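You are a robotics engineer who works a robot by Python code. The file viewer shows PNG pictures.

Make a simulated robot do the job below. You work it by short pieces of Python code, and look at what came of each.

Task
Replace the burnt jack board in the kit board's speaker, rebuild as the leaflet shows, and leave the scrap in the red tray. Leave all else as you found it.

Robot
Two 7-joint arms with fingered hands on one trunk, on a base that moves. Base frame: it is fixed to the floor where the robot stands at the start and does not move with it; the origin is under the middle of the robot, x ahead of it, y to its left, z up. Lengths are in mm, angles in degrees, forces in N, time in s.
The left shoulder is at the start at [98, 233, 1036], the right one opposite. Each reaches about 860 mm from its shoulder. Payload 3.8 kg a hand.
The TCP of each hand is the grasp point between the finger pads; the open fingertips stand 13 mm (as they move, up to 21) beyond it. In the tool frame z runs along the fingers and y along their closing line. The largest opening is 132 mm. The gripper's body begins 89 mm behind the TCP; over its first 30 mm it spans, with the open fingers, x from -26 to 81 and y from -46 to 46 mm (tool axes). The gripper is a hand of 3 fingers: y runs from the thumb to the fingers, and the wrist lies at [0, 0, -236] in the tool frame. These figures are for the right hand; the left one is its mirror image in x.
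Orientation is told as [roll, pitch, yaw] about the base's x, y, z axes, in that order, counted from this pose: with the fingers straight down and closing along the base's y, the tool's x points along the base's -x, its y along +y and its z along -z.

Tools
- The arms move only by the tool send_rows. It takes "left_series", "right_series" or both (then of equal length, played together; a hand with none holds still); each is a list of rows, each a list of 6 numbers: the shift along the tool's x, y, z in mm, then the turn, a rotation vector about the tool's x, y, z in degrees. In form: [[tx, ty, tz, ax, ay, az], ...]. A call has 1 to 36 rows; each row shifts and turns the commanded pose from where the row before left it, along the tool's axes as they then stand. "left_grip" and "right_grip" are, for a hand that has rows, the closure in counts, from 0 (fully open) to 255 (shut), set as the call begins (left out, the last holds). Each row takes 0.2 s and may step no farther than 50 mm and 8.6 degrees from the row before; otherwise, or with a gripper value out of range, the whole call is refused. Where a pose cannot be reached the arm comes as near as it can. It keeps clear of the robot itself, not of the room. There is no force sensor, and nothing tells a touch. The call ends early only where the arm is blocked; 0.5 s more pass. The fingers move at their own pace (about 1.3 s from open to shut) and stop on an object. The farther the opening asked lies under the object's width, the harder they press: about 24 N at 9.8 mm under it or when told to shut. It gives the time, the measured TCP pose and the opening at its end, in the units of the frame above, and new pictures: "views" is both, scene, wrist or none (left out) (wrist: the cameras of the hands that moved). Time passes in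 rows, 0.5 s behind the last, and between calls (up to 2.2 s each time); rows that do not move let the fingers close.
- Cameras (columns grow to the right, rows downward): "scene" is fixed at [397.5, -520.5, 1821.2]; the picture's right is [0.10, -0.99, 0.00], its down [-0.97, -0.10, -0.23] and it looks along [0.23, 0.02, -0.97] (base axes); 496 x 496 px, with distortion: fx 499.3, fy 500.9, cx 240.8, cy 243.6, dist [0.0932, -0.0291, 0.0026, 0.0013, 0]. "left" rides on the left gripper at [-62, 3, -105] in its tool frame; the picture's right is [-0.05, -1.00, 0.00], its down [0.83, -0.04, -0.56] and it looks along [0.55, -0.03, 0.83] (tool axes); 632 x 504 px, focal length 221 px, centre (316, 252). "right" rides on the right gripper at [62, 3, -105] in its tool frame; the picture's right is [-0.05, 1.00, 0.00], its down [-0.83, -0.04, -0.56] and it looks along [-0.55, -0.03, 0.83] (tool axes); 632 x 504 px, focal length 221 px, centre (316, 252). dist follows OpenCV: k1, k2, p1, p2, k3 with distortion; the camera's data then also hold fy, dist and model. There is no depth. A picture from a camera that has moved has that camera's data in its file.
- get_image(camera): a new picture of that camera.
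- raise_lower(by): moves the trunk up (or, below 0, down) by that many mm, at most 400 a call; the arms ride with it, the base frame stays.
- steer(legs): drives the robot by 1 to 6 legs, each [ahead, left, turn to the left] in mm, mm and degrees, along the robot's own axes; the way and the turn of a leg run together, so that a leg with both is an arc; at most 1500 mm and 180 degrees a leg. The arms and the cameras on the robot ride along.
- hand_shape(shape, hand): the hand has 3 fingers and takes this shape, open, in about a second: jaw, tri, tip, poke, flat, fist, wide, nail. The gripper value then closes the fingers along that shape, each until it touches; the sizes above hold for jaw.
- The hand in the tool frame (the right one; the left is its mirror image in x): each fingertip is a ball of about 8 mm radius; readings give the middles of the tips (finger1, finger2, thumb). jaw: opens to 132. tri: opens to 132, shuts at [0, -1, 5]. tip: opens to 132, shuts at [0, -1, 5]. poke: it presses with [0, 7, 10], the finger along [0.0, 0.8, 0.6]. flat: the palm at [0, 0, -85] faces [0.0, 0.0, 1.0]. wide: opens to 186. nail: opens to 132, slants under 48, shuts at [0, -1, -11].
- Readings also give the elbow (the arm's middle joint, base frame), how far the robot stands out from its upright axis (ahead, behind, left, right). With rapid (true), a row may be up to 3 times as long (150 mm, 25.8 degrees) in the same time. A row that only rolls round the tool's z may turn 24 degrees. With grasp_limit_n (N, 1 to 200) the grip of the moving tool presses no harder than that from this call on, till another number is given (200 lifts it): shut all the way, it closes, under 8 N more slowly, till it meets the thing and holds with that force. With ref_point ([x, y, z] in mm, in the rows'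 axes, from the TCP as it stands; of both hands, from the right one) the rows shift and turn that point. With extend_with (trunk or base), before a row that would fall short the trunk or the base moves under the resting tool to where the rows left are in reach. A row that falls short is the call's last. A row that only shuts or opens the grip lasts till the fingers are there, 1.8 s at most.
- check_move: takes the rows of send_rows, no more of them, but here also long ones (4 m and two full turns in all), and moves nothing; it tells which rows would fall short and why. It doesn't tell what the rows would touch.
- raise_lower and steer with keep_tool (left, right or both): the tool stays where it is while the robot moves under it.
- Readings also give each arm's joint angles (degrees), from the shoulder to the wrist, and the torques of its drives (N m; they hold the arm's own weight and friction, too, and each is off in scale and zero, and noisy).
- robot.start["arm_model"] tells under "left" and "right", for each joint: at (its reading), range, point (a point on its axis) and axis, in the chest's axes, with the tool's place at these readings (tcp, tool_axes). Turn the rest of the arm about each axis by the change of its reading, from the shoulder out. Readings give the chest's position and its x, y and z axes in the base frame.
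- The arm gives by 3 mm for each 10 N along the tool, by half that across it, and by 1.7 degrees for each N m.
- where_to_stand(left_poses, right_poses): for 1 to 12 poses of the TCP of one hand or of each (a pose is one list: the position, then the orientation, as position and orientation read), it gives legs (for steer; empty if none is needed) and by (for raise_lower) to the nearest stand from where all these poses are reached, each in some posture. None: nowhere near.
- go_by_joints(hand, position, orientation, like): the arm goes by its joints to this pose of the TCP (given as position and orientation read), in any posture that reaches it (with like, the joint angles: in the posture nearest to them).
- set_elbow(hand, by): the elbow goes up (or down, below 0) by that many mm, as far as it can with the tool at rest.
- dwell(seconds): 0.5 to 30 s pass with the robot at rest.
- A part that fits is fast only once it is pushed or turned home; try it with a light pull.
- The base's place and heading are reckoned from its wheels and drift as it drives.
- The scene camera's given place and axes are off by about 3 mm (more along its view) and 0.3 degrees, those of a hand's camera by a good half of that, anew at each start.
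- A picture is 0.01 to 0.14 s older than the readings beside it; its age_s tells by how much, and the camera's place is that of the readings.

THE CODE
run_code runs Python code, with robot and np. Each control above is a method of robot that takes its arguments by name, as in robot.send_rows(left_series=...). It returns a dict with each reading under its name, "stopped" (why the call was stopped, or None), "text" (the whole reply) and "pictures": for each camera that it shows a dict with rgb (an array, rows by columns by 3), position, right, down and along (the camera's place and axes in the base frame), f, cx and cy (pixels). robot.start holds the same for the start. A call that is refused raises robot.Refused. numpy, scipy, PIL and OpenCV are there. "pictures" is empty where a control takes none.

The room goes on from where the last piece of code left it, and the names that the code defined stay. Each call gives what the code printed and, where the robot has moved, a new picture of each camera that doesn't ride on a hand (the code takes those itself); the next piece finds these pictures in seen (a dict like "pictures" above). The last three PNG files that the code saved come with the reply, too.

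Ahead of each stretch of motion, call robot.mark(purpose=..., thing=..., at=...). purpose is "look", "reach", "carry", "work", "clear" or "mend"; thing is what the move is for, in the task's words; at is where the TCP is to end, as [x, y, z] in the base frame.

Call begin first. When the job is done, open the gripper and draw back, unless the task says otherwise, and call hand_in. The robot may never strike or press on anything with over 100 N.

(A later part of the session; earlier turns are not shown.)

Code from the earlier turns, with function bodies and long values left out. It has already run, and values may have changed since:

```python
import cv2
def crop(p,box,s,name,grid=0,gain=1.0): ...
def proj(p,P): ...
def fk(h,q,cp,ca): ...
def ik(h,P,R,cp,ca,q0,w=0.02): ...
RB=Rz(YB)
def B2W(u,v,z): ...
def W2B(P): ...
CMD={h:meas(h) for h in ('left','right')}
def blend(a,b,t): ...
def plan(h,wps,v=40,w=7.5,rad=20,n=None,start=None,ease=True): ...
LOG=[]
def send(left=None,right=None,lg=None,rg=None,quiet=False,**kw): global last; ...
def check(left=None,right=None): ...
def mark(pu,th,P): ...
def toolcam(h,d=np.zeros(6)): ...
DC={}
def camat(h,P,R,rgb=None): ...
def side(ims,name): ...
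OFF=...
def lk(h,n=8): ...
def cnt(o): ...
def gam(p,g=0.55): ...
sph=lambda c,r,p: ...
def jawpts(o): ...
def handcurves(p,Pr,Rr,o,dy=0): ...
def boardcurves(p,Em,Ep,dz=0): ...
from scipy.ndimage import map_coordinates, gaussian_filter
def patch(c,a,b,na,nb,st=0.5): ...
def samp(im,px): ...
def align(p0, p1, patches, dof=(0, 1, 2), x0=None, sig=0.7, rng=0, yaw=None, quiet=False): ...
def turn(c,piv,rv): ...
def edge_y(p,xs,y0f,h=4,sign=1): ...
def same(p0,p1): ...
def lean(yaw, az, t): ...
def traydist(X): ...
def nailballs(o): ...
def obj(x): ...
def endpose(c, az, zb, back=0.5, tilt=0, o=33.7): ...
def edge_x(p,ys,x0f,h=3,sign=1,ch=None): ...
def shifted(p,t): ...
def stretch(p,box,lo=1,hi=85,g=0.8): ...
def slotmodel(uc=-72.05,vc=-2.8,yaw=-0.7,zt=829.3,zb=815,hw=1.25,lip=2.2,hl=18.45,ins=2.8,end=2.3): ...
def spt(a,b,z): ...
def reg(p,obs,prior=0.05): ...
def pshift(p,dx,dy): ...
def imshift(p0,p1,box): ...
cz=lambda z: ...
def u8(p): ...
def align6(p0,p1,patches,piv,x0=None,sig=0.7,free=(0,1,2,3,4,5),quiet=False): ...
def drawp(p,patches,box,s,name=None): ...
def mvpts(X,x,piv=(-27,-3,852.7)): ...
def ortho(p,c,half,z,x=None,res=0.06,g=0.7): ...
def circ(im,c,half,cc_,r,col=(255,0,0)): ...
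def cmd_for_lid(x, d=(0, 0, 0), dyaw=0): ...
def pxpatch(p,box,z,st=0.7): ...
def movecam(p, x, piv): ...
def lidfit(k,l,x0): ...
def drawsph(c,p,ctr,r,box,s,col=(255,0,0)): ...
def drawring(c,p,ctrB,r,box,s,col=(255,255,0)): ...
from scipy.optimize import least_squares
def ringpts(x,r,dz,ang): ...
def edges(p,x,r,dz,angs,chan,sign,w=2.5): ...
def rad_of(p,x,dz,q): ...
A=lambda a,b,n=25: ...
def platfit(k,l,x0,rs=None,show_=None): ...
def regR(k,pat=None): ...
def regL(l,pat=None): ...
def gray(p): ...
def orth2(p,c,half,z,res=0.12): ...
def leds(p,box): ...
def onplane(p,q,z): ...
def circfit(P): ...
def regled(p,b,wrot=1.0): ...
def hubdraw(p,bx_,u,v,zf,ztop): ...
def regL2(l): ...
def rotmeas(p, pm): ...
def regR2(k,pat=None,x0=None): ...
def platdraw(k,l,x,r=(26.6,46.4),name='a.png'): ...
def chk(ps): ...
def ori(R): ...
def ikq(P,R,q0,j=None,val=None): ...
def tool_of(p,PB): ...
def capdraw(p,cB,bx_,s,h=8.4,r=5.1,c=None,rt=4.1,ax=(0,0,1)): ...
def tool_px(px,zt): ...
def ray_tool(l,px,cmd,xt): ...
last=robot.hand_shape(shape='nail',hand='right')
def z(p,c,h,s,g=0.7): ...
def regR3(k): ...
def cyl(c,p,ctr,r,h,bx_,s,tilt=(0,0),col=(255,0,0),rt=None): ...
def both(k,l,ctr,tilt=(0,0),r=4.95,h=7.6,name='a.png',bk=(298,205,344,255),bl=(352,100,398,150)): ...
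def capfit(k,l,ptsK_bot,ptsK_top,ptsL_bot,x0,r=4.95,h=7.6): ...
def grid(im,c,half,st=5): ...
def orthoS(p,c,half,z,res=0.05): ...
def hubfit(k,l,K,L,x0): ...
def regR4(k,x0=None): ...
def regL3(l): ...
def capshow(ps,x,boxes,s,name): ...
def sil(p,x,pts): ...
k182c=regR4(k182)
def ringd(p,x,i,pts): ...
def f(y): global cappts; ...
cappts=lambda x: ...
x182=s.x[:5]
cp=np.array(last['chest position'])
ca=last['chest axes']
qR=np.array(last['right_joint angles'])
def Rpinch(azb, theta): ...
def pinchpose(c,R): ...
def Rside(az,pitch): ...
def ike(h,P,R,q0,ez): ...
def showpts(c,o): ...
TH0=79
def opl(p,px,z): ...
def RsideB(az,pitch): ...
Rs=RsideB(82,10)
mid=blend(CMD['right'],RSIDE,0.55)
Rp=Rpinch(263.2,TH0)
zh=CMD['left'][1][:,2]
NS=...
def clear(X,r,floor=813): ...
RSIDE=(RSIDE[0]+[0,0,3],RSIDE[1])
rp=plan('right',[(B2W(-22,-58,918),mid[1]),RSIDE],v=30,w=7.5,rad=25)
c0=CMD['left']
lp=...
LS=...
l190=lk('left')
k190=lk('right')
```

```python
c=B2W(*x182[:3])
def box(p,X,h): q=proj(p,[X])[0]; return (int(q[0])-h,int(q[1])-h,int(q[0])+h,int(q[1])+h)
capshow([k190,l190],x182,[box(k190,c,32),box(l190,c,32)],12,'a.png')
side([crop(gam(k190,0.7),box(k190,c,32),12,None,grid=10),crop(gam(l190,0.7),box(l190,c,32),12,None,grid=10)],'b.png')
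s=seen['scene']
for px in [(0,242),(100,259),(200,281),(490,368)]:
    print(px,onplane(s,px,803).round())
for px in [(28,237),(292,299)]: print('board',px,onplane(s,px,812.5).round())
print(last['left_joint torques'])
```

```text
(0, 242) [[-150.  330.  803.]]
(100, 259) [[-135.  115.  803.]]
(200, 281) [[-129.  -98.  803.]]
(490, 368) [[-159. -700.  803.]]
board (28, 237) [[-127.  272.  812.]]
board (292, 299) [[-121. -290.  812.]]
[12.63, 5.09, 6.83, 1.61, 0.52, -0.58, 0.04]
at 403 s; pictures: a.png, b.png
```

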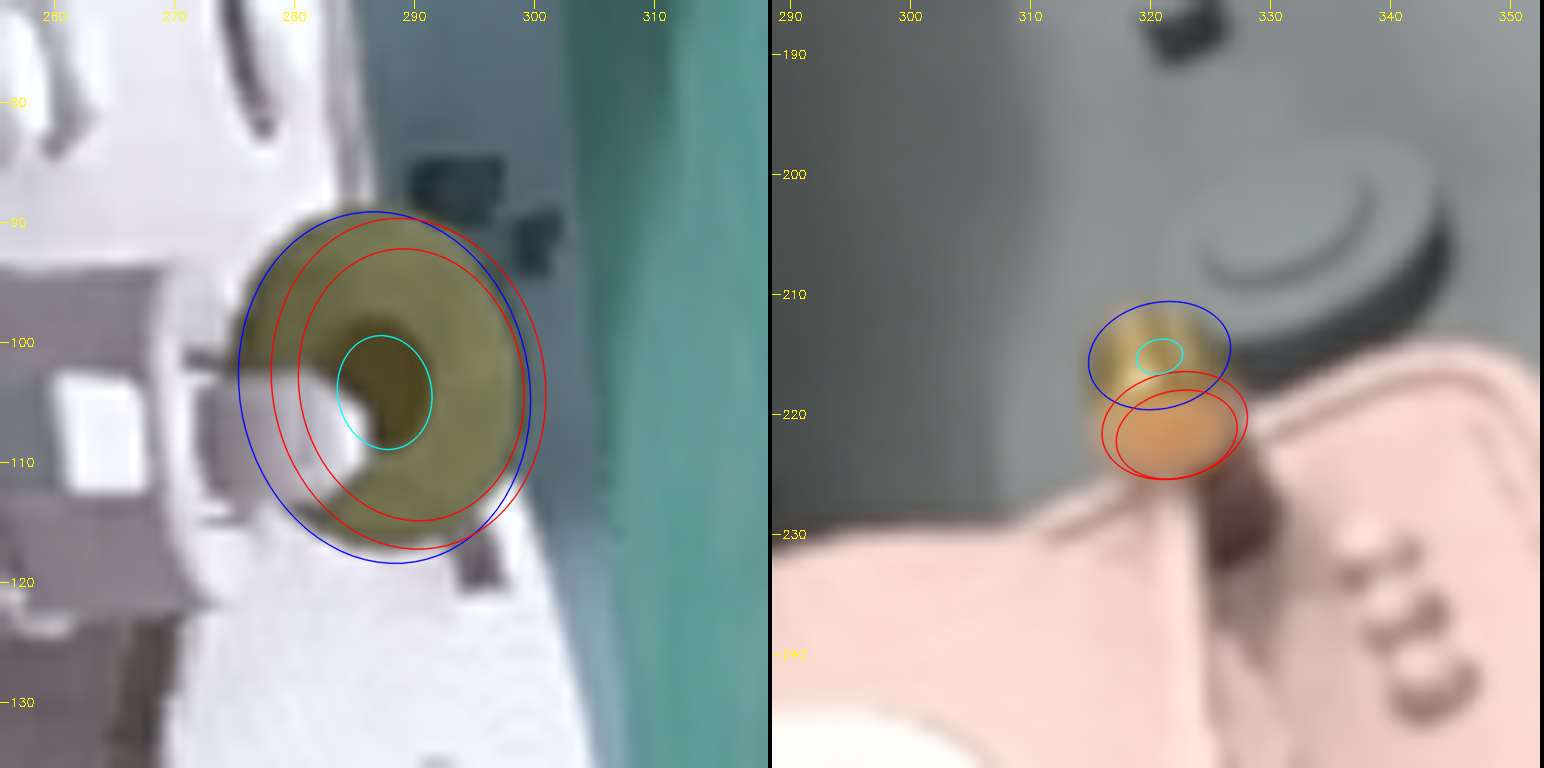

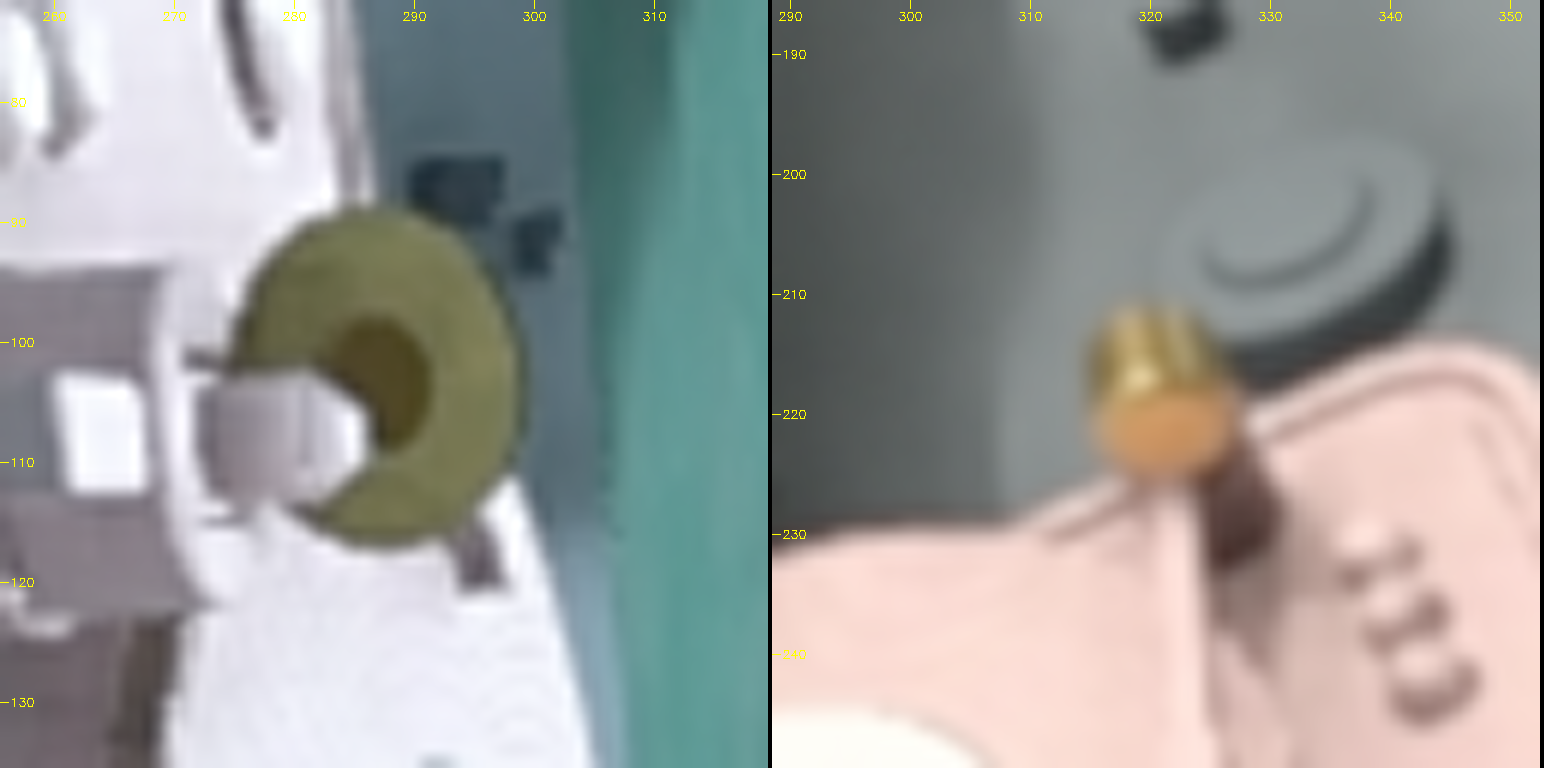

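```python
cp=np.array(last['chest position']); ca=last['chest axes']; qL=np.array(last['left_joint angles'])
print(W2B(fk('left',qL,cp,ca)[2][3]))
for th in (79,76,73):
  for de in (0,20,30):
    q,e,pts=ike('left',*CMD['left'],qL,874+de); q1=q.copy()
    tgt=pinchpose(x182[:3],Rpinch(263.2,th))
    for t in np.linspace(0,1,8)[1:]:
        c_=blend(CMD['left'],tgt,t); q,e=ik('left',c_[0],c_[1],cp,ca,q)
    print(th,de,q1.round()[-3:],q.round(),round(e,2),W2B(fk('left',q,cp,ca)[2][3]).round())
# history of elbow height against hand height
for r_,c_ in LOG[-60:]:
    pass
print([(round(r_['time_s']),np.round(W2B(r_['left_elbow'])).tolist()) for r_,c_ in LOG[::8] if 'left_elbow' in r_])
```

```text
[-158.8  527.   874.2]
79 0 [ -64.   40. -164.] [  79.   43.  -49.  112.  -73.   34. -159.] 0.0 [-137.  481.  863.]
79 20 [ -59.   36. -167.] [  83.   46.  -55.  112.  -67.   29. -162.] 0.0 [-128.  488.  884.]
79 30 [ -56.   34. -169.] [  85.   47.  -57.  112.  -64.   27. -164.] 0.0 [-124.  491.  895.]
76 0 [ -64.   40. -164.] [  82.   44.  -51.  112.  -76.   34. -154.] 0.0 [-129.  482.  877.]
76 20 [ -59.   36. -167.] [  86.   47.  -57.  113.  -70.   29. -157.] 0.0 [-120.  488.  901.]
76 30 [ -56.   34. -169.] [  88.   49.  -60.  113.  -67.   27. -159.] 0.0 [-116.  491.  913.]
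73 0 [ -64.   40. -164.] [  85.   45.  -52.  113.  -78.   35. -150.] 0.0 [-121.  481.  891.]
73 20 [ -59.   36. -167.] [  89.   48.  -59.  113.  -73.   30. -152.] 0.0 [-113.  487.  917.]
73 30 [ -56.   34. -169.] [  92.   49.  -62.  113.  -69.   27. -154.] 0.0 [-110.  489.  930.]
[(10, [-106.0, 576.0, 1099.0]), (25, [-106.0, 574.0, 1099.0]), (44, [-99.0, 543.0, 896.0]), (67, [-98.0, 541.0, 900.0]), (81, [-98.0, 540.0, 902.0]), (96, [-99.0, 543.0, 903.0]), (110, [-98.0, 541.0, 900.0]), (124, [-97.0, 542.0, 897.0]), (137, [-95.0, 543.0, 895.0]), (150, [-95.0, 541.0, 896.0]), (162, [-96.0, 541.0, 899.0]), (176, [-96.0, 541.0, 898.0]), (192, [-368.0, 668.0, 930.0]), (205, [-368.0, 668.0, 930.0]), (222, [-368.0, 668.0, 930.0]), (237, [-89.0, 545.0, 919.0]), (250, [-87.0, 542.0, 922.0]), (260, [-87.0, 542.0, 922.0]), (273, [-87.0, 542.0, 922.0]), (282, [-87.0, 544.0, 923.0]), (298, [-89.0, 543.0, 921.0]), (309, [-86.0, 545.0, 924.0]), (323, [-88.0, 543.0, 926.0]), (336, [-88.0, 544.0, 924.0]), (348, [-89.0, 543.0, 920.0]), (362, [-89.0, 540.0, 922.0]), (378, [-139.0, 526.0, 909.0]), (389, [-140.0, 522.0, 907.0])]
at 403 s; pictures: none, as the robot has not moved
```

```python
TH0=78; Rp=Rpinch(263.2,TH0)
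hov=pinchpose(x182[:3]+np.array([0.8,6.5,8.5]),Rp); hov=(hov[0]-RB@OFF['left'][0],hov[1])
mark('mend','gold cap',hov[0])
last=robot.set_elbow(hand='left',by=25); print(last['stopped'],last['left_joint angles'],W2B(last['left_elbow']),W2B(last['left_position']),W2B(CMD['left'][0]))
lp=plan('left',[(hov[0]+RB@np.array([2,18,12.]),Rp),hov],v=9,w=4,rad=12)
print(len(lp))
r=send(left=lp,lg=cnt(15))
print(last['left_fingertips'])
l191=lk('left'); k191=lk('right')
c=B2W(*x182[:3])
side([crop(gam(k191,0.7),box(k191,c,64),6,None,grid=10),crop(gam(l191,0.7),box(l191,c,64),6,None,grid=10)],'b.png')
```

```text
None [78.2, 54.7, -45.8, 115.2, -57.5, 35.9, -167.7] [-152.6  534.3  895.7] [-50.2  39.7 903.7] [-50.  40. 902.]
8
left B [-57.7 -13.7 886.5] err [-0.6  1.7  1.1] [-0.   0.2 -0.2] open 16.3 q [82.0, 46.6, -51.4, 112.7, -69.1, 32.3, -159.2] elbow [-132.5  490.3  885.4]
[[-11.9, 17.4, 5.7], [12.5, 16.0, 6.4], [0.2, -19.8, 3.4]]
left settled B [-57.1 -14.5 887.1] minus cmd [-0.   1.   1.7] [0.04, 0.25, -0.34]
right settled B [  4.3 -43.3 886.1] minus cmd [-0.1  0.8  1.5] [-0.25, -0.05, -0.05]
at 405 s; pictures: scene, b.png
```

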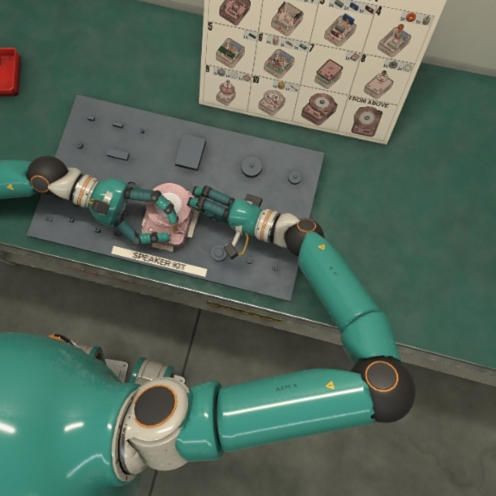

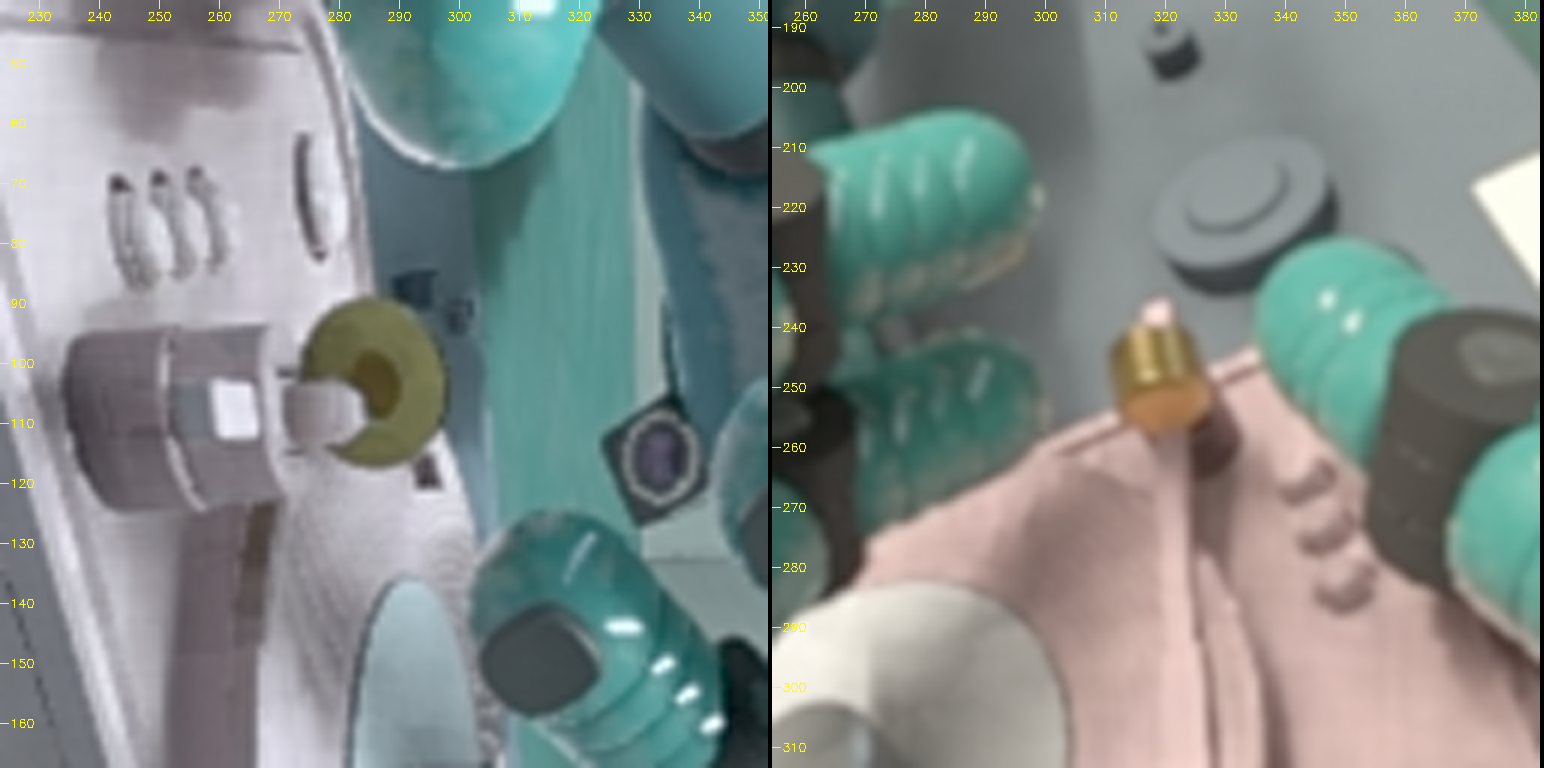

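```python
def ballshow(ps,boxes,s,name,balls,x=None):
    ims=[]
    for p,b in zip(ps,boxes):
        c=crop(gam(p,0.7),b,s,None,grid=10)
        for X,r in balls:
            d=X-p['position']; L=np.linalg.norm(d); d/=L; a=np.cross(d,[1,0,0]); a/=np.linalg.norm(a); bb=np.cross(d,a)
            rr=r*L/np.sqrt(L*L-r*r)
            q=proj(p,[X+rr*(np.cos(t)*a+np.sin(t)*bb) for t in np.linspace(0,2*np.pi,60)])
            cv2.polylines(c,[np.round((q-np.array(b[:2])+0.5)*s*8).astype(np.int32)],True,(255,0,255),1,cv2.LINE_AA,3)
        if x is not None:
            for R_,col in zip(cappts(x),((0,0,255),(255,0,0),(255,0,0),(0,255,255))):
                cv2.polylines(c,[np.round((proj(p,R_)-np.array(b[:2])+0.5)*s*8).astype(np.int32)],True,col,1,cv2.LINE_AA,3)
        ims.append(c)
    side(ims,name)
P,R=l191['P'],l191['R']; jp=jawpts(16.3)
balls=[(P+R@jp['T'],8.6),(P+R@jp['F1'],8),(P+R@jp['F2'],8)]
ballshow([k191,l191],[(255,10,375,190),(250,190,385,300)],7,'a.png',balls,x182)
for k in ('T','F1','F2'): print(k,jp[k],W2B(P+R@jp[k]).round(1))
```

```text
T [  0.  -17.1   3.8] [-73.8 -16.5 877.8]
F1 [12.  16.1  4.7] [-39.1 -22.4 881.6]
F2 [-12.   16.1   4.7] [-50.3 -25.6 902.6]
at 405 s; pictures: a.png
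```

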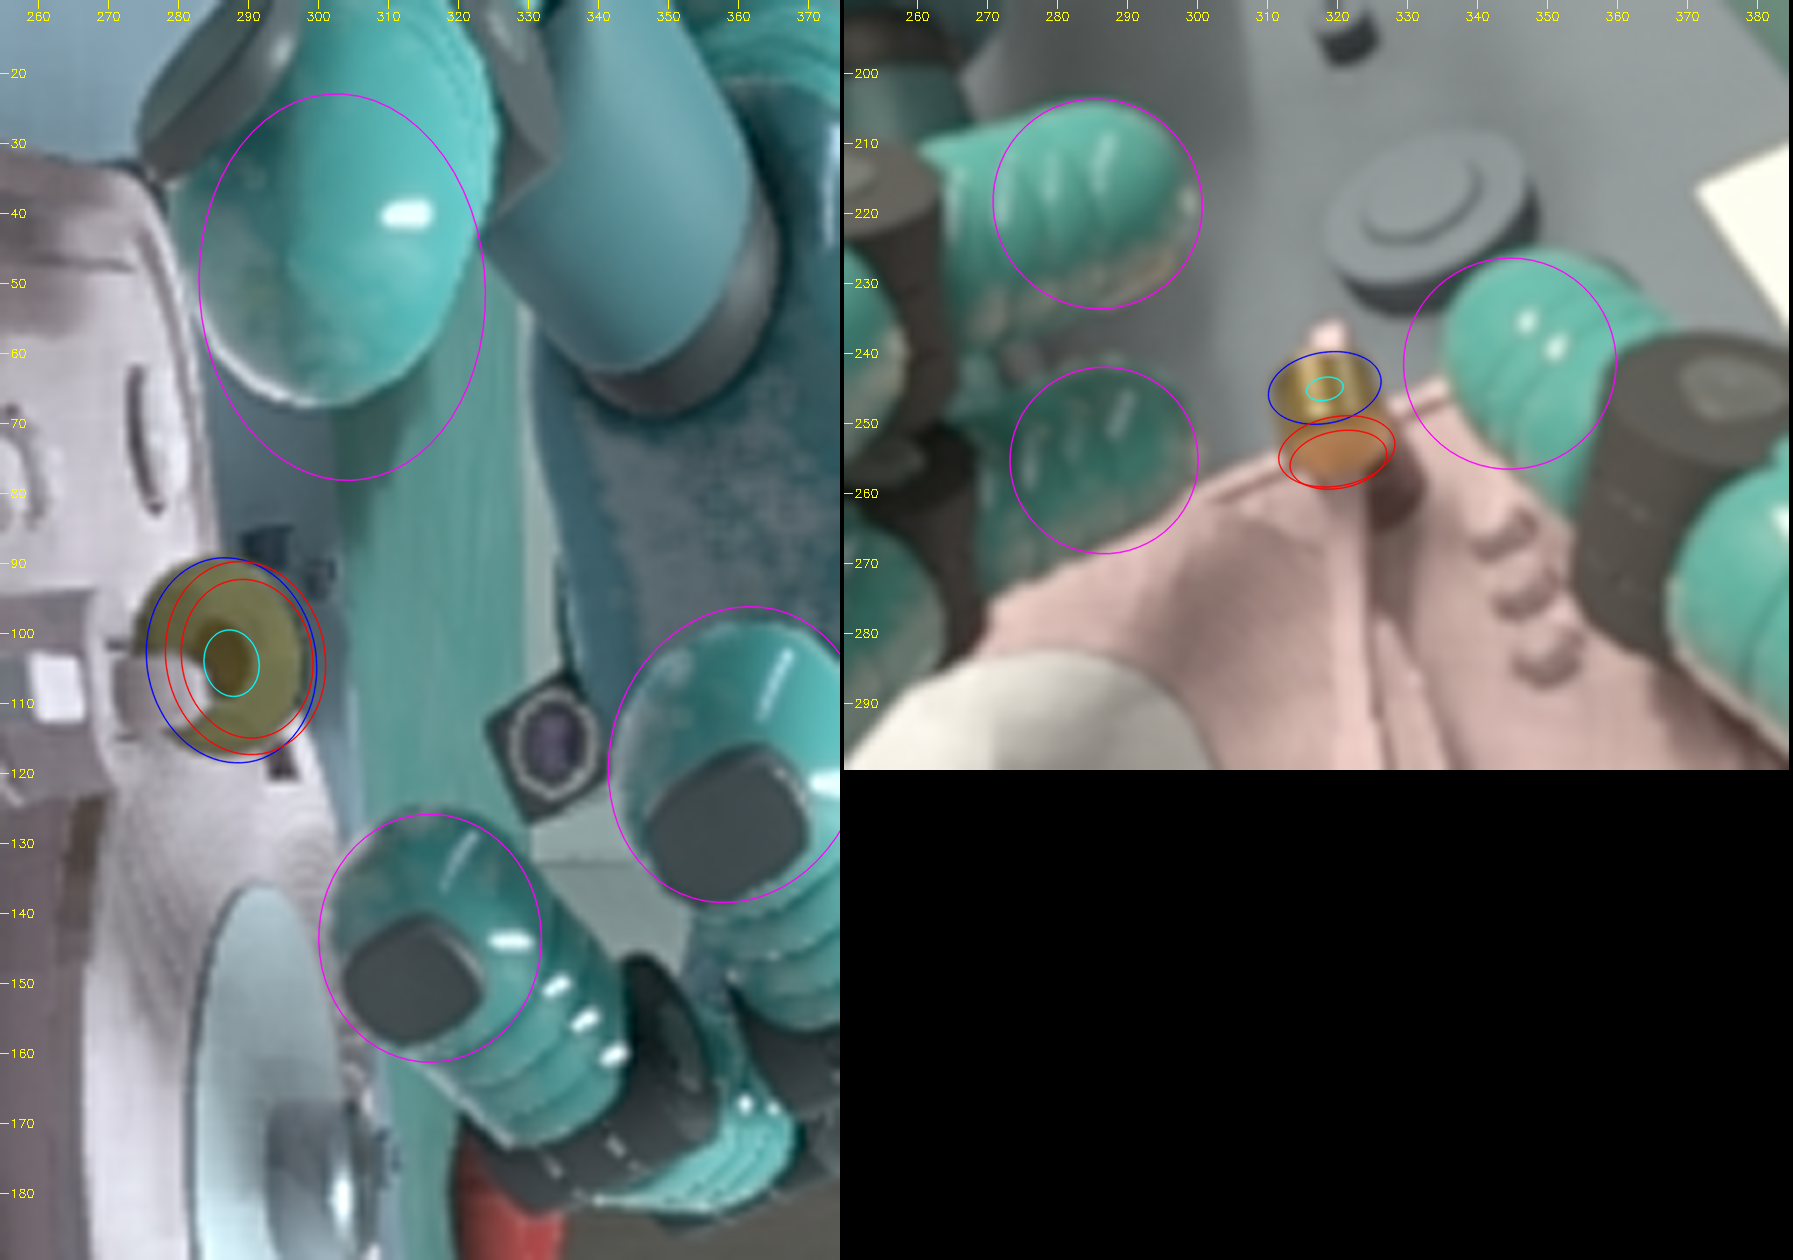

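```python
l192=lk('left',10); k192=lk('right',10)
ballshow([k192,l192],[(255,10,375,190),(250,190,385,300)],7,'a.png',balls,x182)
# earlier closings of a jaw-shaped hand: opening vs thumb and finger positions
for r_,c_ in LOG:
    for h in ('left','right'):
        if r_.get(h+'_shape')=='jaw' and r_[h+'_opening']<22: print(round(r_['time_s'],1),h,r_[h+'_opening'],r_[h+'_fingertips'])
```

```text
left settled B [-57.1 -14.5 887.1] minus cmd [-0.   1.   1.7] [0.04, 0.25, -0.34]
right settled B [  4.3 -43.3 886.1] minus cmd [-0.1  0.8  1.5] [-0.25, -0.05, -0.05]
172.2 right 21.6 [[12.2, 17.7, 5.3], [-11.5, 17.8, 4.7], [0.8, -20.4, 3.9]]
173.7 right 21.8 [[11.6, 16.6, 5.3], [-11.5, 17.8, 4.7], [0.8, -20.4, 3.9]]
175.0 right 18.9 [[12.1, 12.9, 3.8], [-12.1, 17.2, 4.7], [-0.3, -18.1, 4.2]]
176.3 right 19.5 [[11.4, 13.4, 3.8], [-12.5, 18.5, 4.9], [0.0, -17.3, 4.7]]
177.4 right 19.3 [[11.4, 13.4, 3.8], [-12.5, 18.5, 4.9], [0.0, -17.3, 4.7]]
178.5 right 19.3 [[11.4, 13.4, 3.8], [-12.5, 18.5, 4.9], [0.0, -17.3, 4.7]]
179.7 right 19.3 [[11.4, 13.4, 3.8], [-12.5, 18.5, 4.9], [0.0, -17.3, 4.7]]
181.2 right 19.3 [[11.4, 13.4, 3.8], [-12.5, 18.5, 4.9], [0.0, -17.3, 4.7]]
185.4 right 10.1 [[11.9, 12.7, 5.0], [-11.9, 12.6, 5.9], [0.0, -14.1, 3.8]]
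242.4 right 12.5 [[12.6, 13.8, 5.0], [-11.9, 14.2, 4.8], [-0.2, -15.5, 4.0]]
243.3 right 13.5 [[12.6, 13.8, 5.0], [-11.9, 14.2, 4.8], [0.9, -15.4, 4.4]]
244.9 right 13.9 [[12.6, 13.8, 5.0], [-11.6, 14.9, 4.5], [0.9, -15.4, 4.4]]
376.1 right 17.9 [[13.1, 11.1, 3.8], [-11.7, 10.8, 3.4], [-0.2, -18.1, 3.2]]
377.5 right 13.3 [[11.7, 14.0, 5.1], [-12.9, 13.8, 5.3], [-0.2, -16.1, 4.4]]
378.0 right 13.2 [[11.7, 14.0, 5.1], [-12.9, 13.8, 5.3], [-0.2, -16.1, 4.4]]
379.1 right 0.0 [[11.6, 9.7, 5.7], [-12.2, 6.0, 4.0], [-0.1, -9.1, 4.6]]
380.4 right 0.0 [[11.7, 5.5, 5.3], [-12.2, 6.0, 4.0], [0.3, -4.8, 2.9]]
381.7 right 0.0 [[11.7, 2.7, 3.8], [-11.7, 4.3, 2.9], [-0.1, -1.3, 2.1]]
405.5 left 16.3 [[-11.9, 17.4, 5.7], [12.5, 16.0, 6.4], [0.2, -19.8, 3.4]]
at 405 s; pictures: a.png
```

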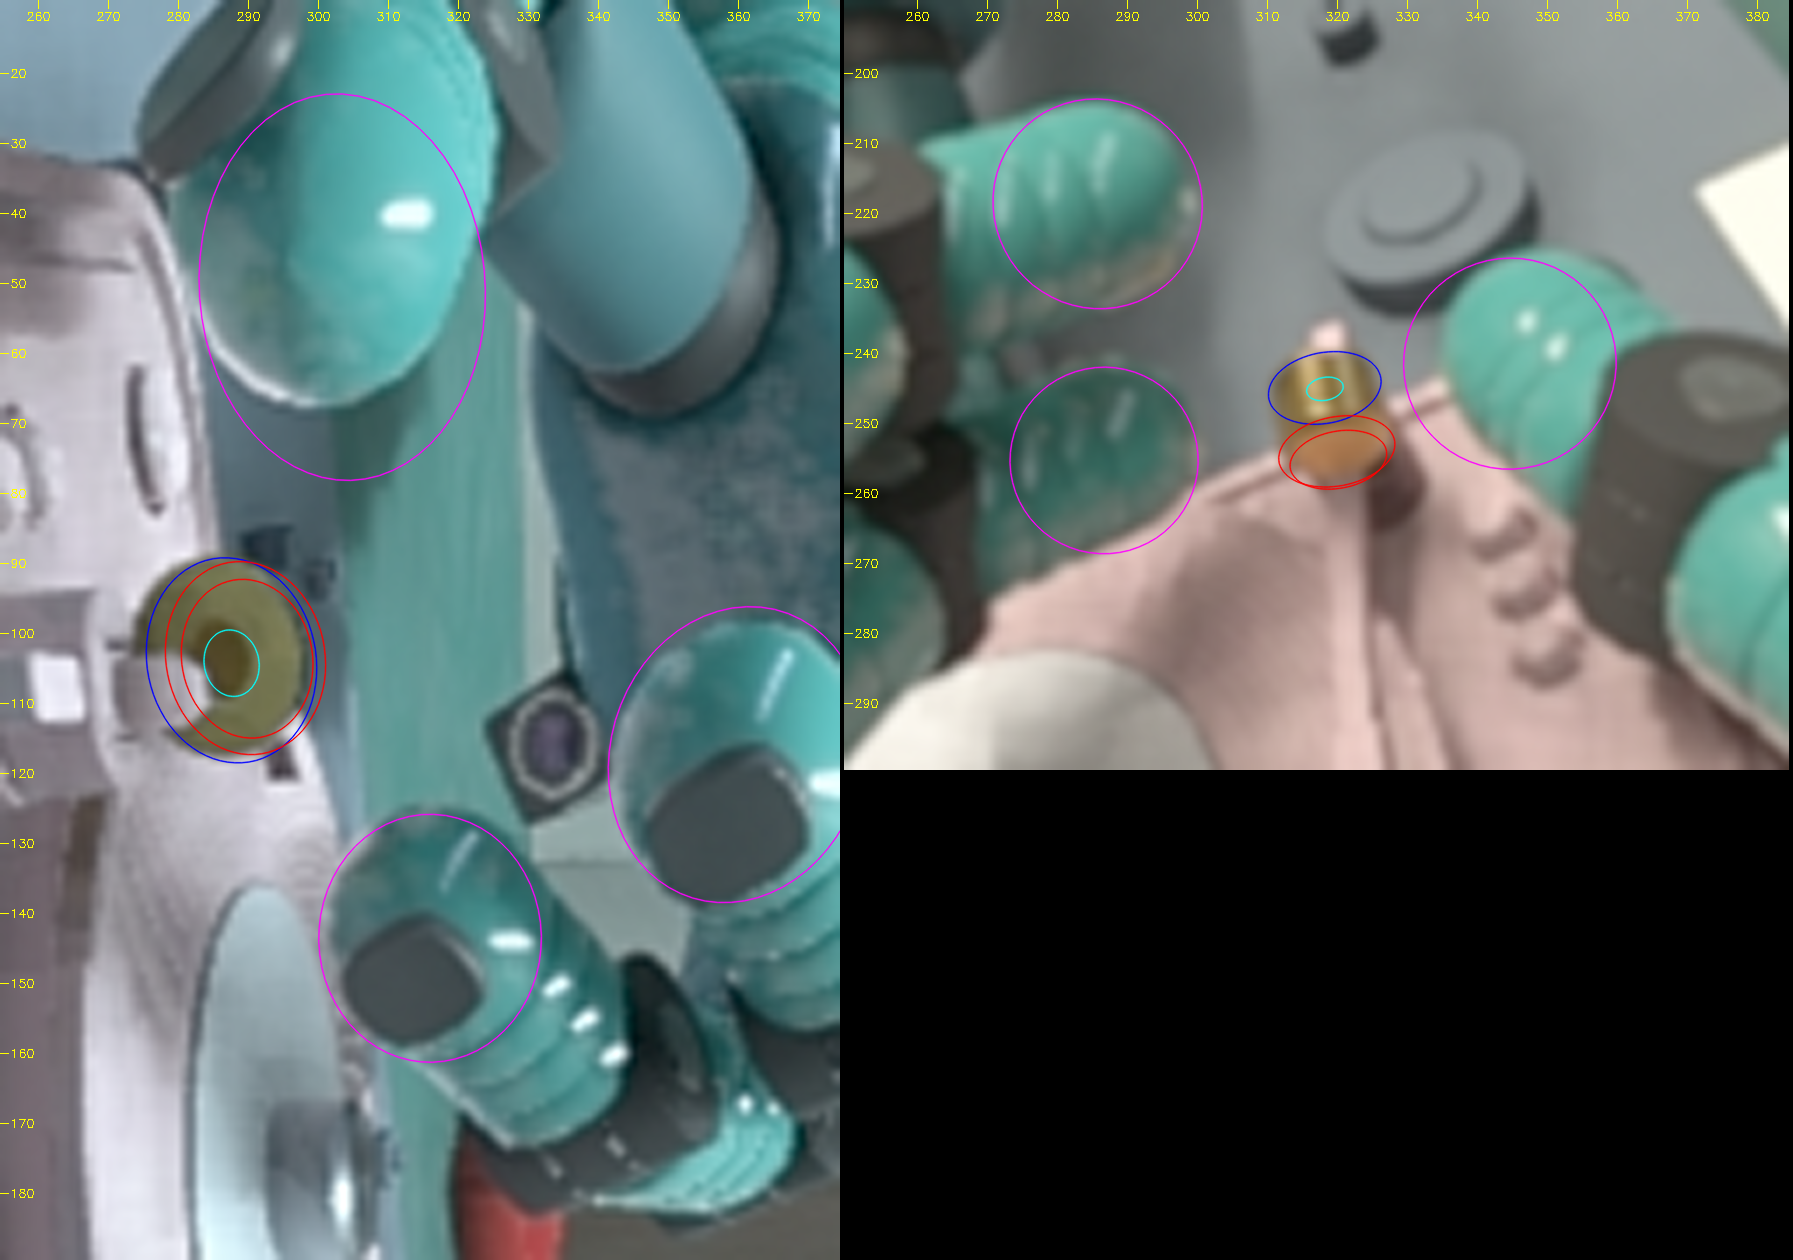

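```python
from scipy.ndimage import map_coordinates
def feat(p,kind):
    a=gaussian_filter(p['rgb'].astype(float),(0.5,0.5,0)); R_,G_,B_=a[...,0],a[...,1],a[...,2]; S_=R_+G_+B_+30
    return ((R_+G_)/2-B_)/S_*3 if kind=='gold' else (G_-R_)/S_*3
def ptsshow(ps,ptss,boxes,s,name,x=None,balls=()):
    ims=[]
    for p,pts,b in zip(ps,ptss,boxes):
        c=crop(gam(p,0.7),b,s,None,grid=10)
        for q in pts: cv2.circle(c,tuple(np.round((np.array(q)-b[:2]+0.5)*s).astype(int).tolist()),2,(255,255,255),-1)
        if x is not None:
            for R_,col in zip(cappts(x),((0,0,255),(255,0,0),(255,0,0),(0,255,255))):
                cv2.polylines(c,[np.round((proj(p,R_)-np.array(b[:2])+0.5)*s*8).astype(np.int32)],True,col,1,cv2.LINE_AA,3)
        for X,r in balls:
            cv2.polylines(c,[np.round((ballpx(p,X,r)-np.array(b[:2])+0.5)*s*8).astype(np.int32)],True,(255,0,255),1,cv2.LINE_AA,3)
        ims.append(c)
    side(ims,name)
def ballpx(p,X,r,n=72):
    d=X-p['position']; L=np.linalg.norm(d); d=d/L; a=np.cross(d,p['right']); a/=np.linalg.norm(a); bb=np.cross(d,a); rr=r*L/np.sqrt(L*L-r*r)
    return proj(p,[X+rr*(np.cos(t)*a+np.sin(t)*bb) for t in np.linspace(0,2*np.pi,n,endpoint=False)])
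def edges(p,outline,angs,w=2.5):
    # strongest colour step along rays from the outline's middle, near the outline
    a=gaussian_filter(np.sqrt(p['rgb'].astype(float)),(0.5,0.5,0)); H=cv2.convexHull(outline.astype(np.float32)); c=H.reshape(-1,2).mean(0); out=[]
    for an in angs:
        d=np.array([np.cos(np.radians(an)),np.sin(np.radians(an))]); ts=np.arange(0,45,0.05)
        t0=ts[np.argmin([abs(cv2.pointPolygonTest(H,tuple((c+d*t).tolist()),True)) for t in ts])]
        ts=np.arange(t0-w,t0+w,0.05); q=c+ts[:,None]*d
        v=np.stack([map_coordinates(a[...,k],[q[:,1],q[:,0]],order=3) for k in range(3)],1)**2
        g=np.linalg.norm(np.gradient(v,axis=0),axis=1); out.append(q[np.argmax(g)])
    return np.array(out)
def capout(p,x): return np.vstack([proj(p,R_) for R_ in cappts(x)[:3]])
def balld(p,X,r,pts):
    H=cv2.convexHull(ballpx(p,X,r).astype(np.float32)); return [cv2.pointPolygonTest(H,(float(a),float(b)),True) for a,b in pts]
def lsq(f,x0,h=0.05): return least_squares(f,x0,jac=lambda y:np.array([(f(y+e*h)-f(y-e*h))/(2*h) for e in np.eye(len(y))]).T,loss='soft_l1',f_scale=0.4)
ek=edges(k192,capout(k192,x182),list(range(-160,120,14))); el=edges(l192,capout(l192,x182),list(range(-50,20,14))+list(range(90,235,14)),w=1.8)
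s_=lsq(lambda y:np.r_[sil(k192,np.r_[y,x182[3:]],ek),sil(l192,np.r_[y,x182[3:]],el)],x182[:3]); x192=np.r_[s_.x,x182[3:]]; print('cap',x192,np.std(s_.fun))
Tw=P+R@np.array([0,-20.4,3.8]); Fw=P+R@jp['F1']
eTk=edges(k192,ballpx(k192,Tw,8.6),range(45,150,12)); eTl=edges(l192,ballpx(l192,Tw,8.6),range(150,285,12))
eFk=edges(k192,ballpx(k192,Fw,8),range(-170,-50,12)); eFl=edges(l192,ballpx(l192,Fw,8),range(-100,0,12))
sT=lsq(lambda y:np.r_[balld(k192,y[:3],y[3],eTk),balld(l192,y[:3],y[3],eTl),0.5*(y[3]-8.6)],np.r_[Tw,8.6]); sF=lsq(lambda y:np.r_[balld(k192,y[:3],y[3],eFk),balld(l192,y[:3],y[3],eFl),0.5*(y[3]-8)],np.r_[Fw,8])
print('T tool',np.round(R.T@(sT.x[:3]-P),2).tolist(),round(sT.x[3],2),np.std(sT.fun)); print('F tool',np.round(R.T@(sF.x[:3]-P),2).tolist(),round(sF.x[3],2),np.std(sF.fun))
ptsshow([k192,l192],[np.vstack([ek,eTk,eFk]),np.vstack([el,eTl,eFl])],[(255,20,345,170),(265,210,375,280)],8,'a.png',x192,[(sT.x[:3],sT.x[3]),(sF.x[:3],sF.x[3])])
```

```text
cap [-57.3 -27.  870.5  83.2  -8.7] 0.6654093216976206
T tool [-0.52, -20.13, 5.47] 8.21 0.50940392200588
F tool [11.36, 15.64, 3.95] 7.64 0.6944578651700207
at 405 s; pictures: a.png
```

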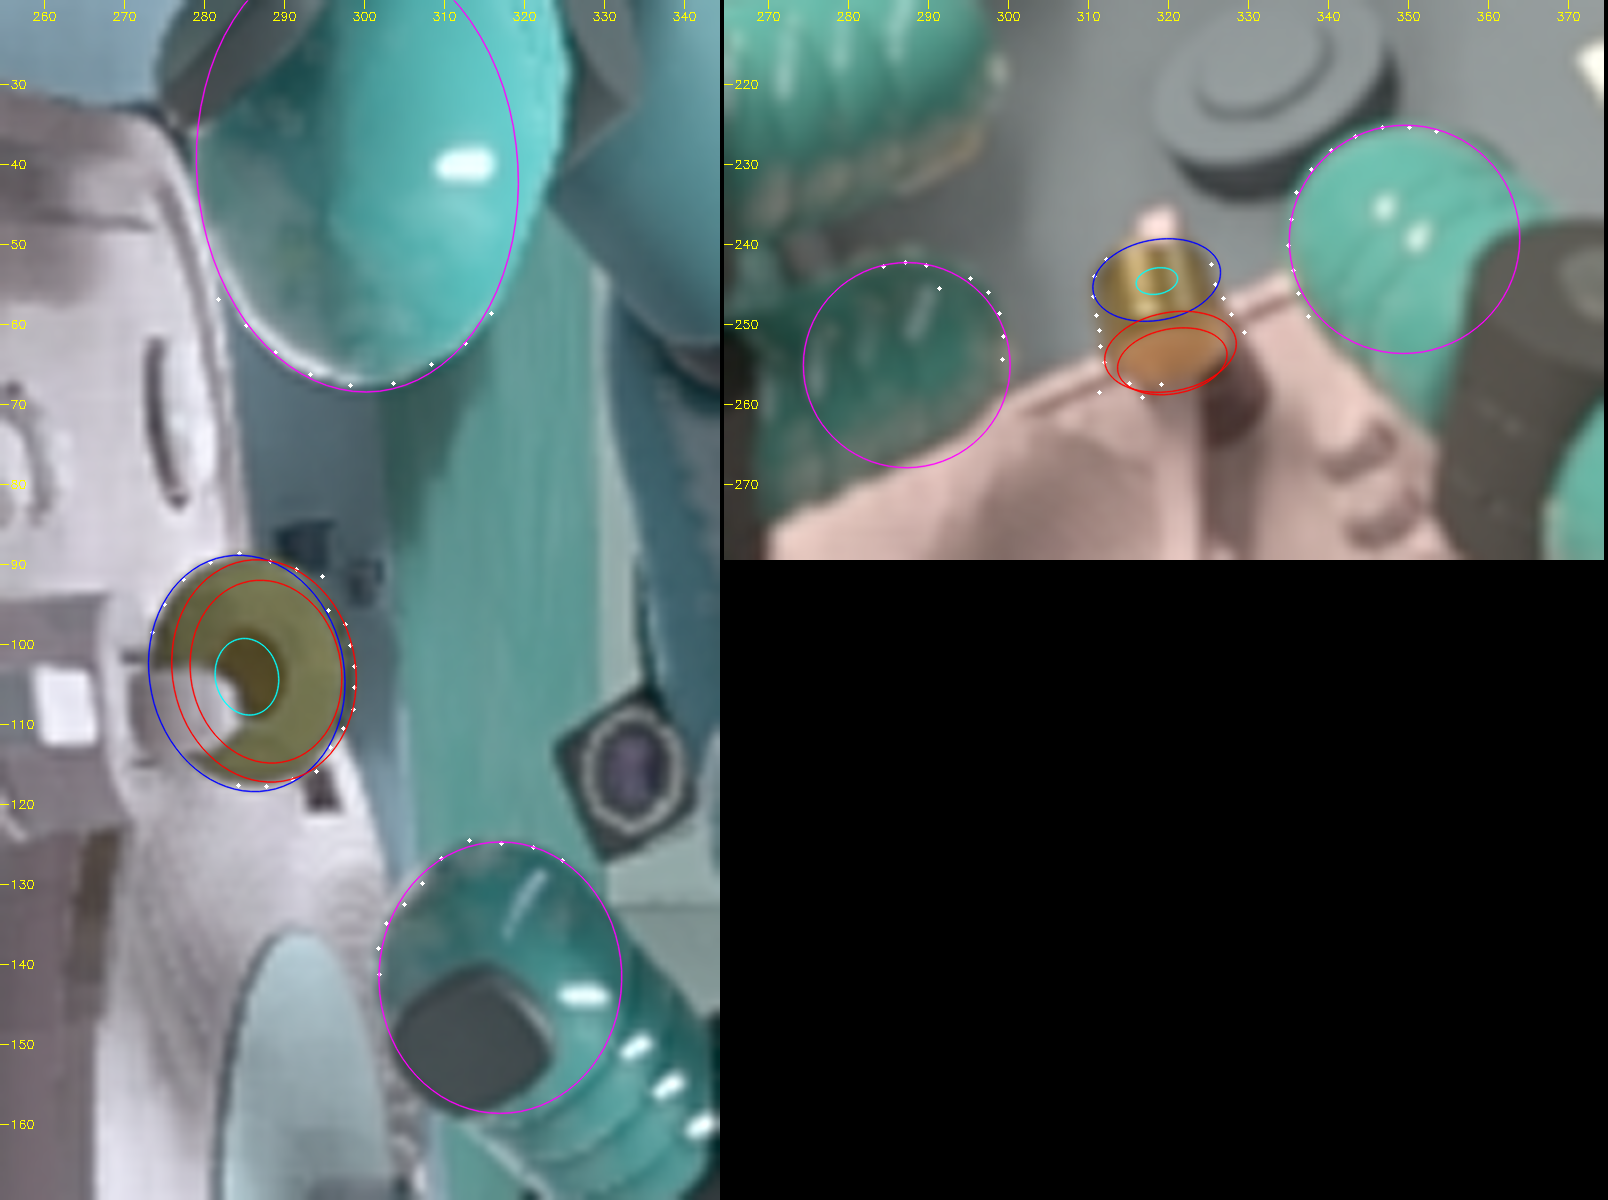

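```python
PC=np.array([5.6,-0.7,4.4])
def lcmd(c,R,base):
    # command that puts the pinch centre at c, given that the picture 'base' (true pose) belongs to base['cmd']
    Pt=B2W(*c)-R@PC; dR=R@base['R'].T
    return (base['cmd'][0]+(Pt-base['P']),dR@base['cmd'][1])
tg=lcmd(x192[:3]+np.array([0.6,-0.07,0.1]),l192['R'],l192)
print(W2B(tg[0]),W2B(CMD['left'][0]))
mark('mend','gold cap',tg[0])
r=send(left=plan('left',[(tg[0]+RB@np.array([0.1,1.0,4.5]),tg[1]),tg],v=4,w=4,rad=3))
print(last['left_fingertips'])
l193=lk('left',10); k193=lk('right',10)
P,R=l193['P'],l193['R']
balls=[(P+R@np.array([-0.5,-16.9,4.4]),8.3),(P+R@np.array([11.5,15.2,4.4]),7.7)]
ptsshow([k193,l193],[[],[]],[(245,25,335,175),(265,210,375,280)],8,'a.png',x192,balls)
```

```text
[-57.  -22.9 876. ] [-57.1 -15.4 885.4]
left B [-57.9 -22.  877.3] err [-0.9  0.9  1.3] [-0.   0.2 -0.2] open 15.0 q [81.7, 45.1, -52.3, 111.6, -70.0, 31.9, -159.8] elbow [-131.3  485.2  879.2]
[[-12.1, 14.7, 5.1], [12.4, 15.0, 5.1], [0.3, -15.8, 4.0]]
left settled B [-57.4 -22.7 876.6] minus cmd [-0.4  0.2  0.6] [0.04, 0.28, -0.27]
right settled B [  4.3 -43.3 886. ] minus cmd [-0.1  0.8  1.4] [-0.25, -0.04, -0.05]
at 407 s; pictures: scene, a.png
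```

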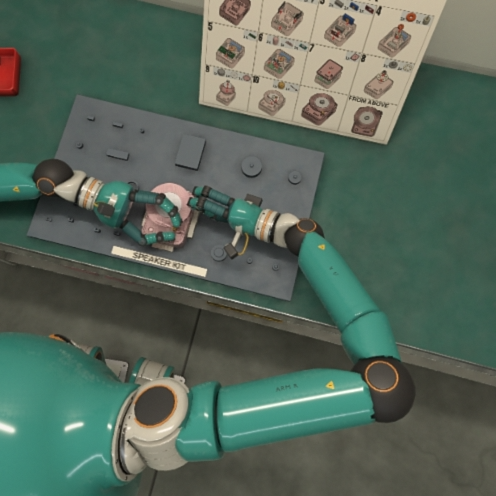

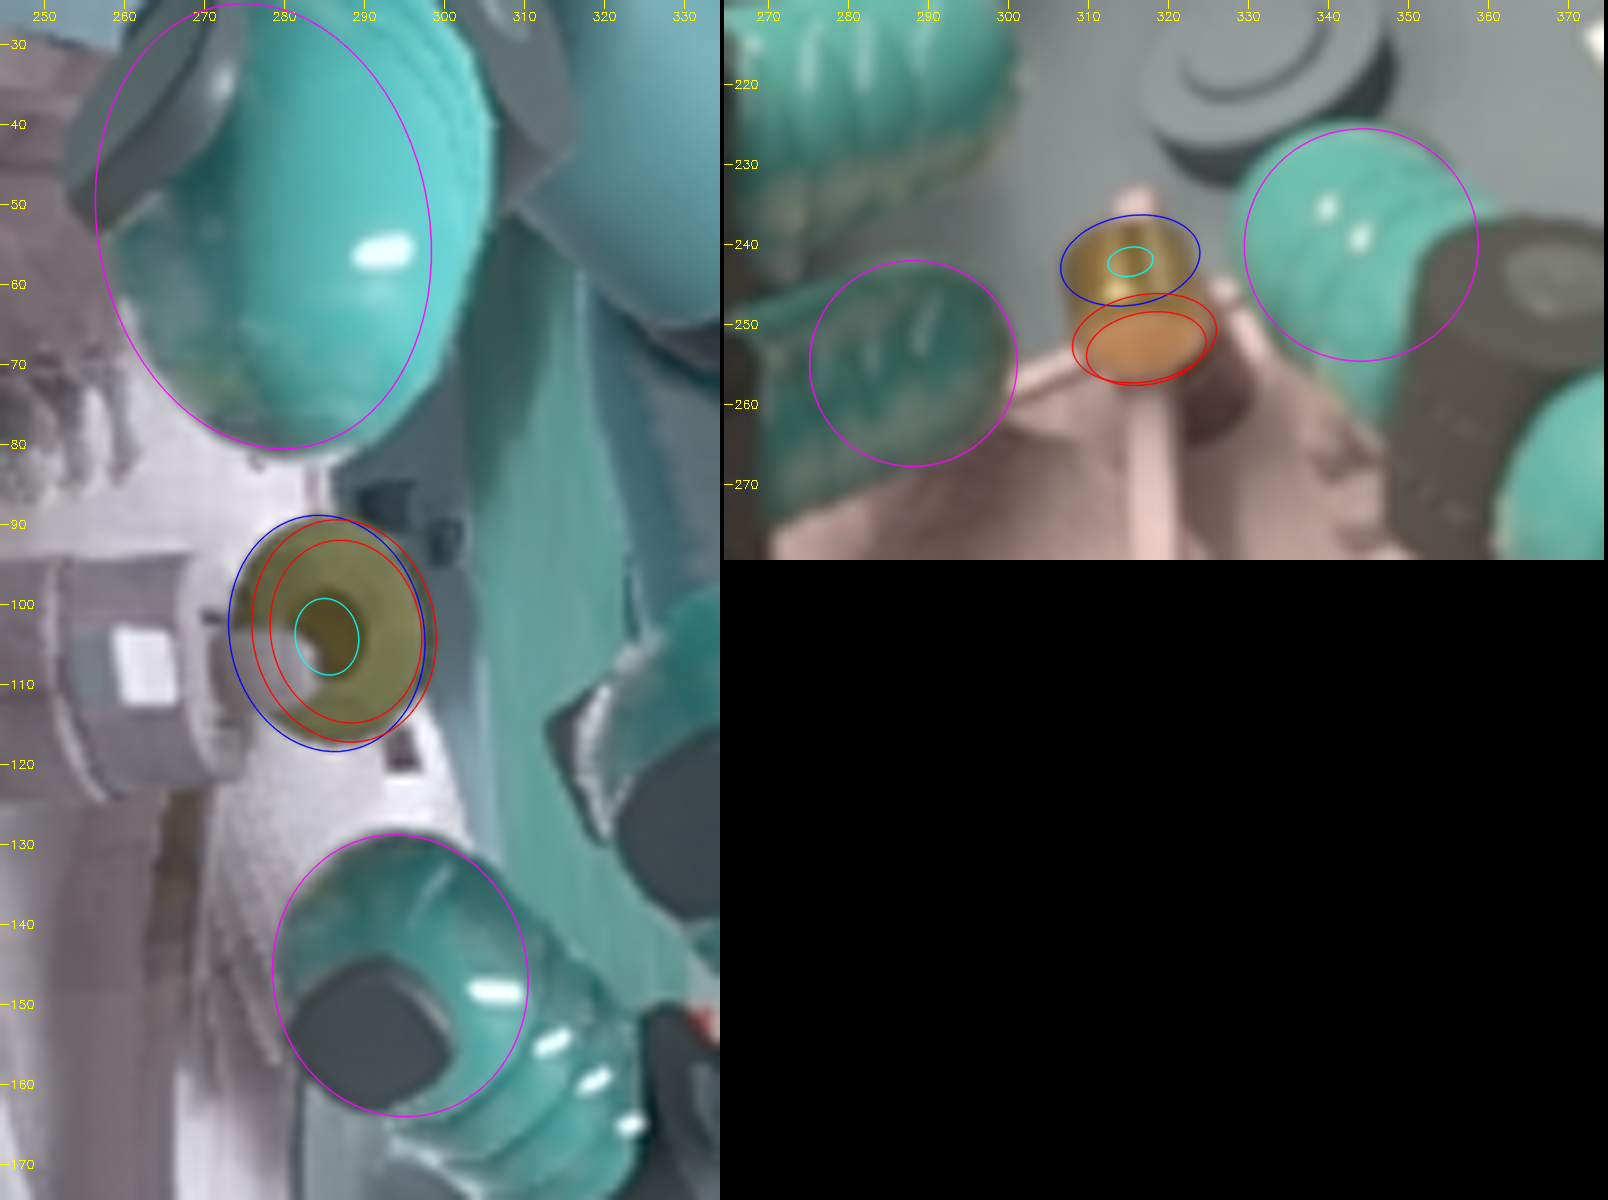

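```python
mark('mend','gold cap',CMD['left'][0])
r=send(left=[CMD['left']]*4,lg=255,grasp_limit_n=4)
print(last['left_fingertips'],last['time_s'])
l194=lk('left',10); k194=lk('right',10)
ptsshow([k194,l194],[[],[]],[(245,25,335,175),(265,210,375,280)],8,'a.png',x192)
```

```text
left B [-57.9 -22.  877.2] err [-0.9  0.9  1.2] [ 0.   0.2 -0.3] open 0.1 q [81.7, 45.1, -52.3, 111.6, -70.0, 31.9, -159.7] elbow [-131.3  485.2  879.2]
[[-11.4, 4.7, 3.2], [12.4, 10.9, 6.1], [-0.1, -7.7, 4.6]] 408.2
left settled B [-57.4 -22.7 876.5] minus cmd [-0.4  0.2  0.5] [0.05, 0.29, -0.27]
right settled B [  4.3 -43.3 886. ] minus cmd [-0.1  0.8  1.4] [-0.24, -0.04, -0.05]
at 408 s; pictures: scene, a.png
```

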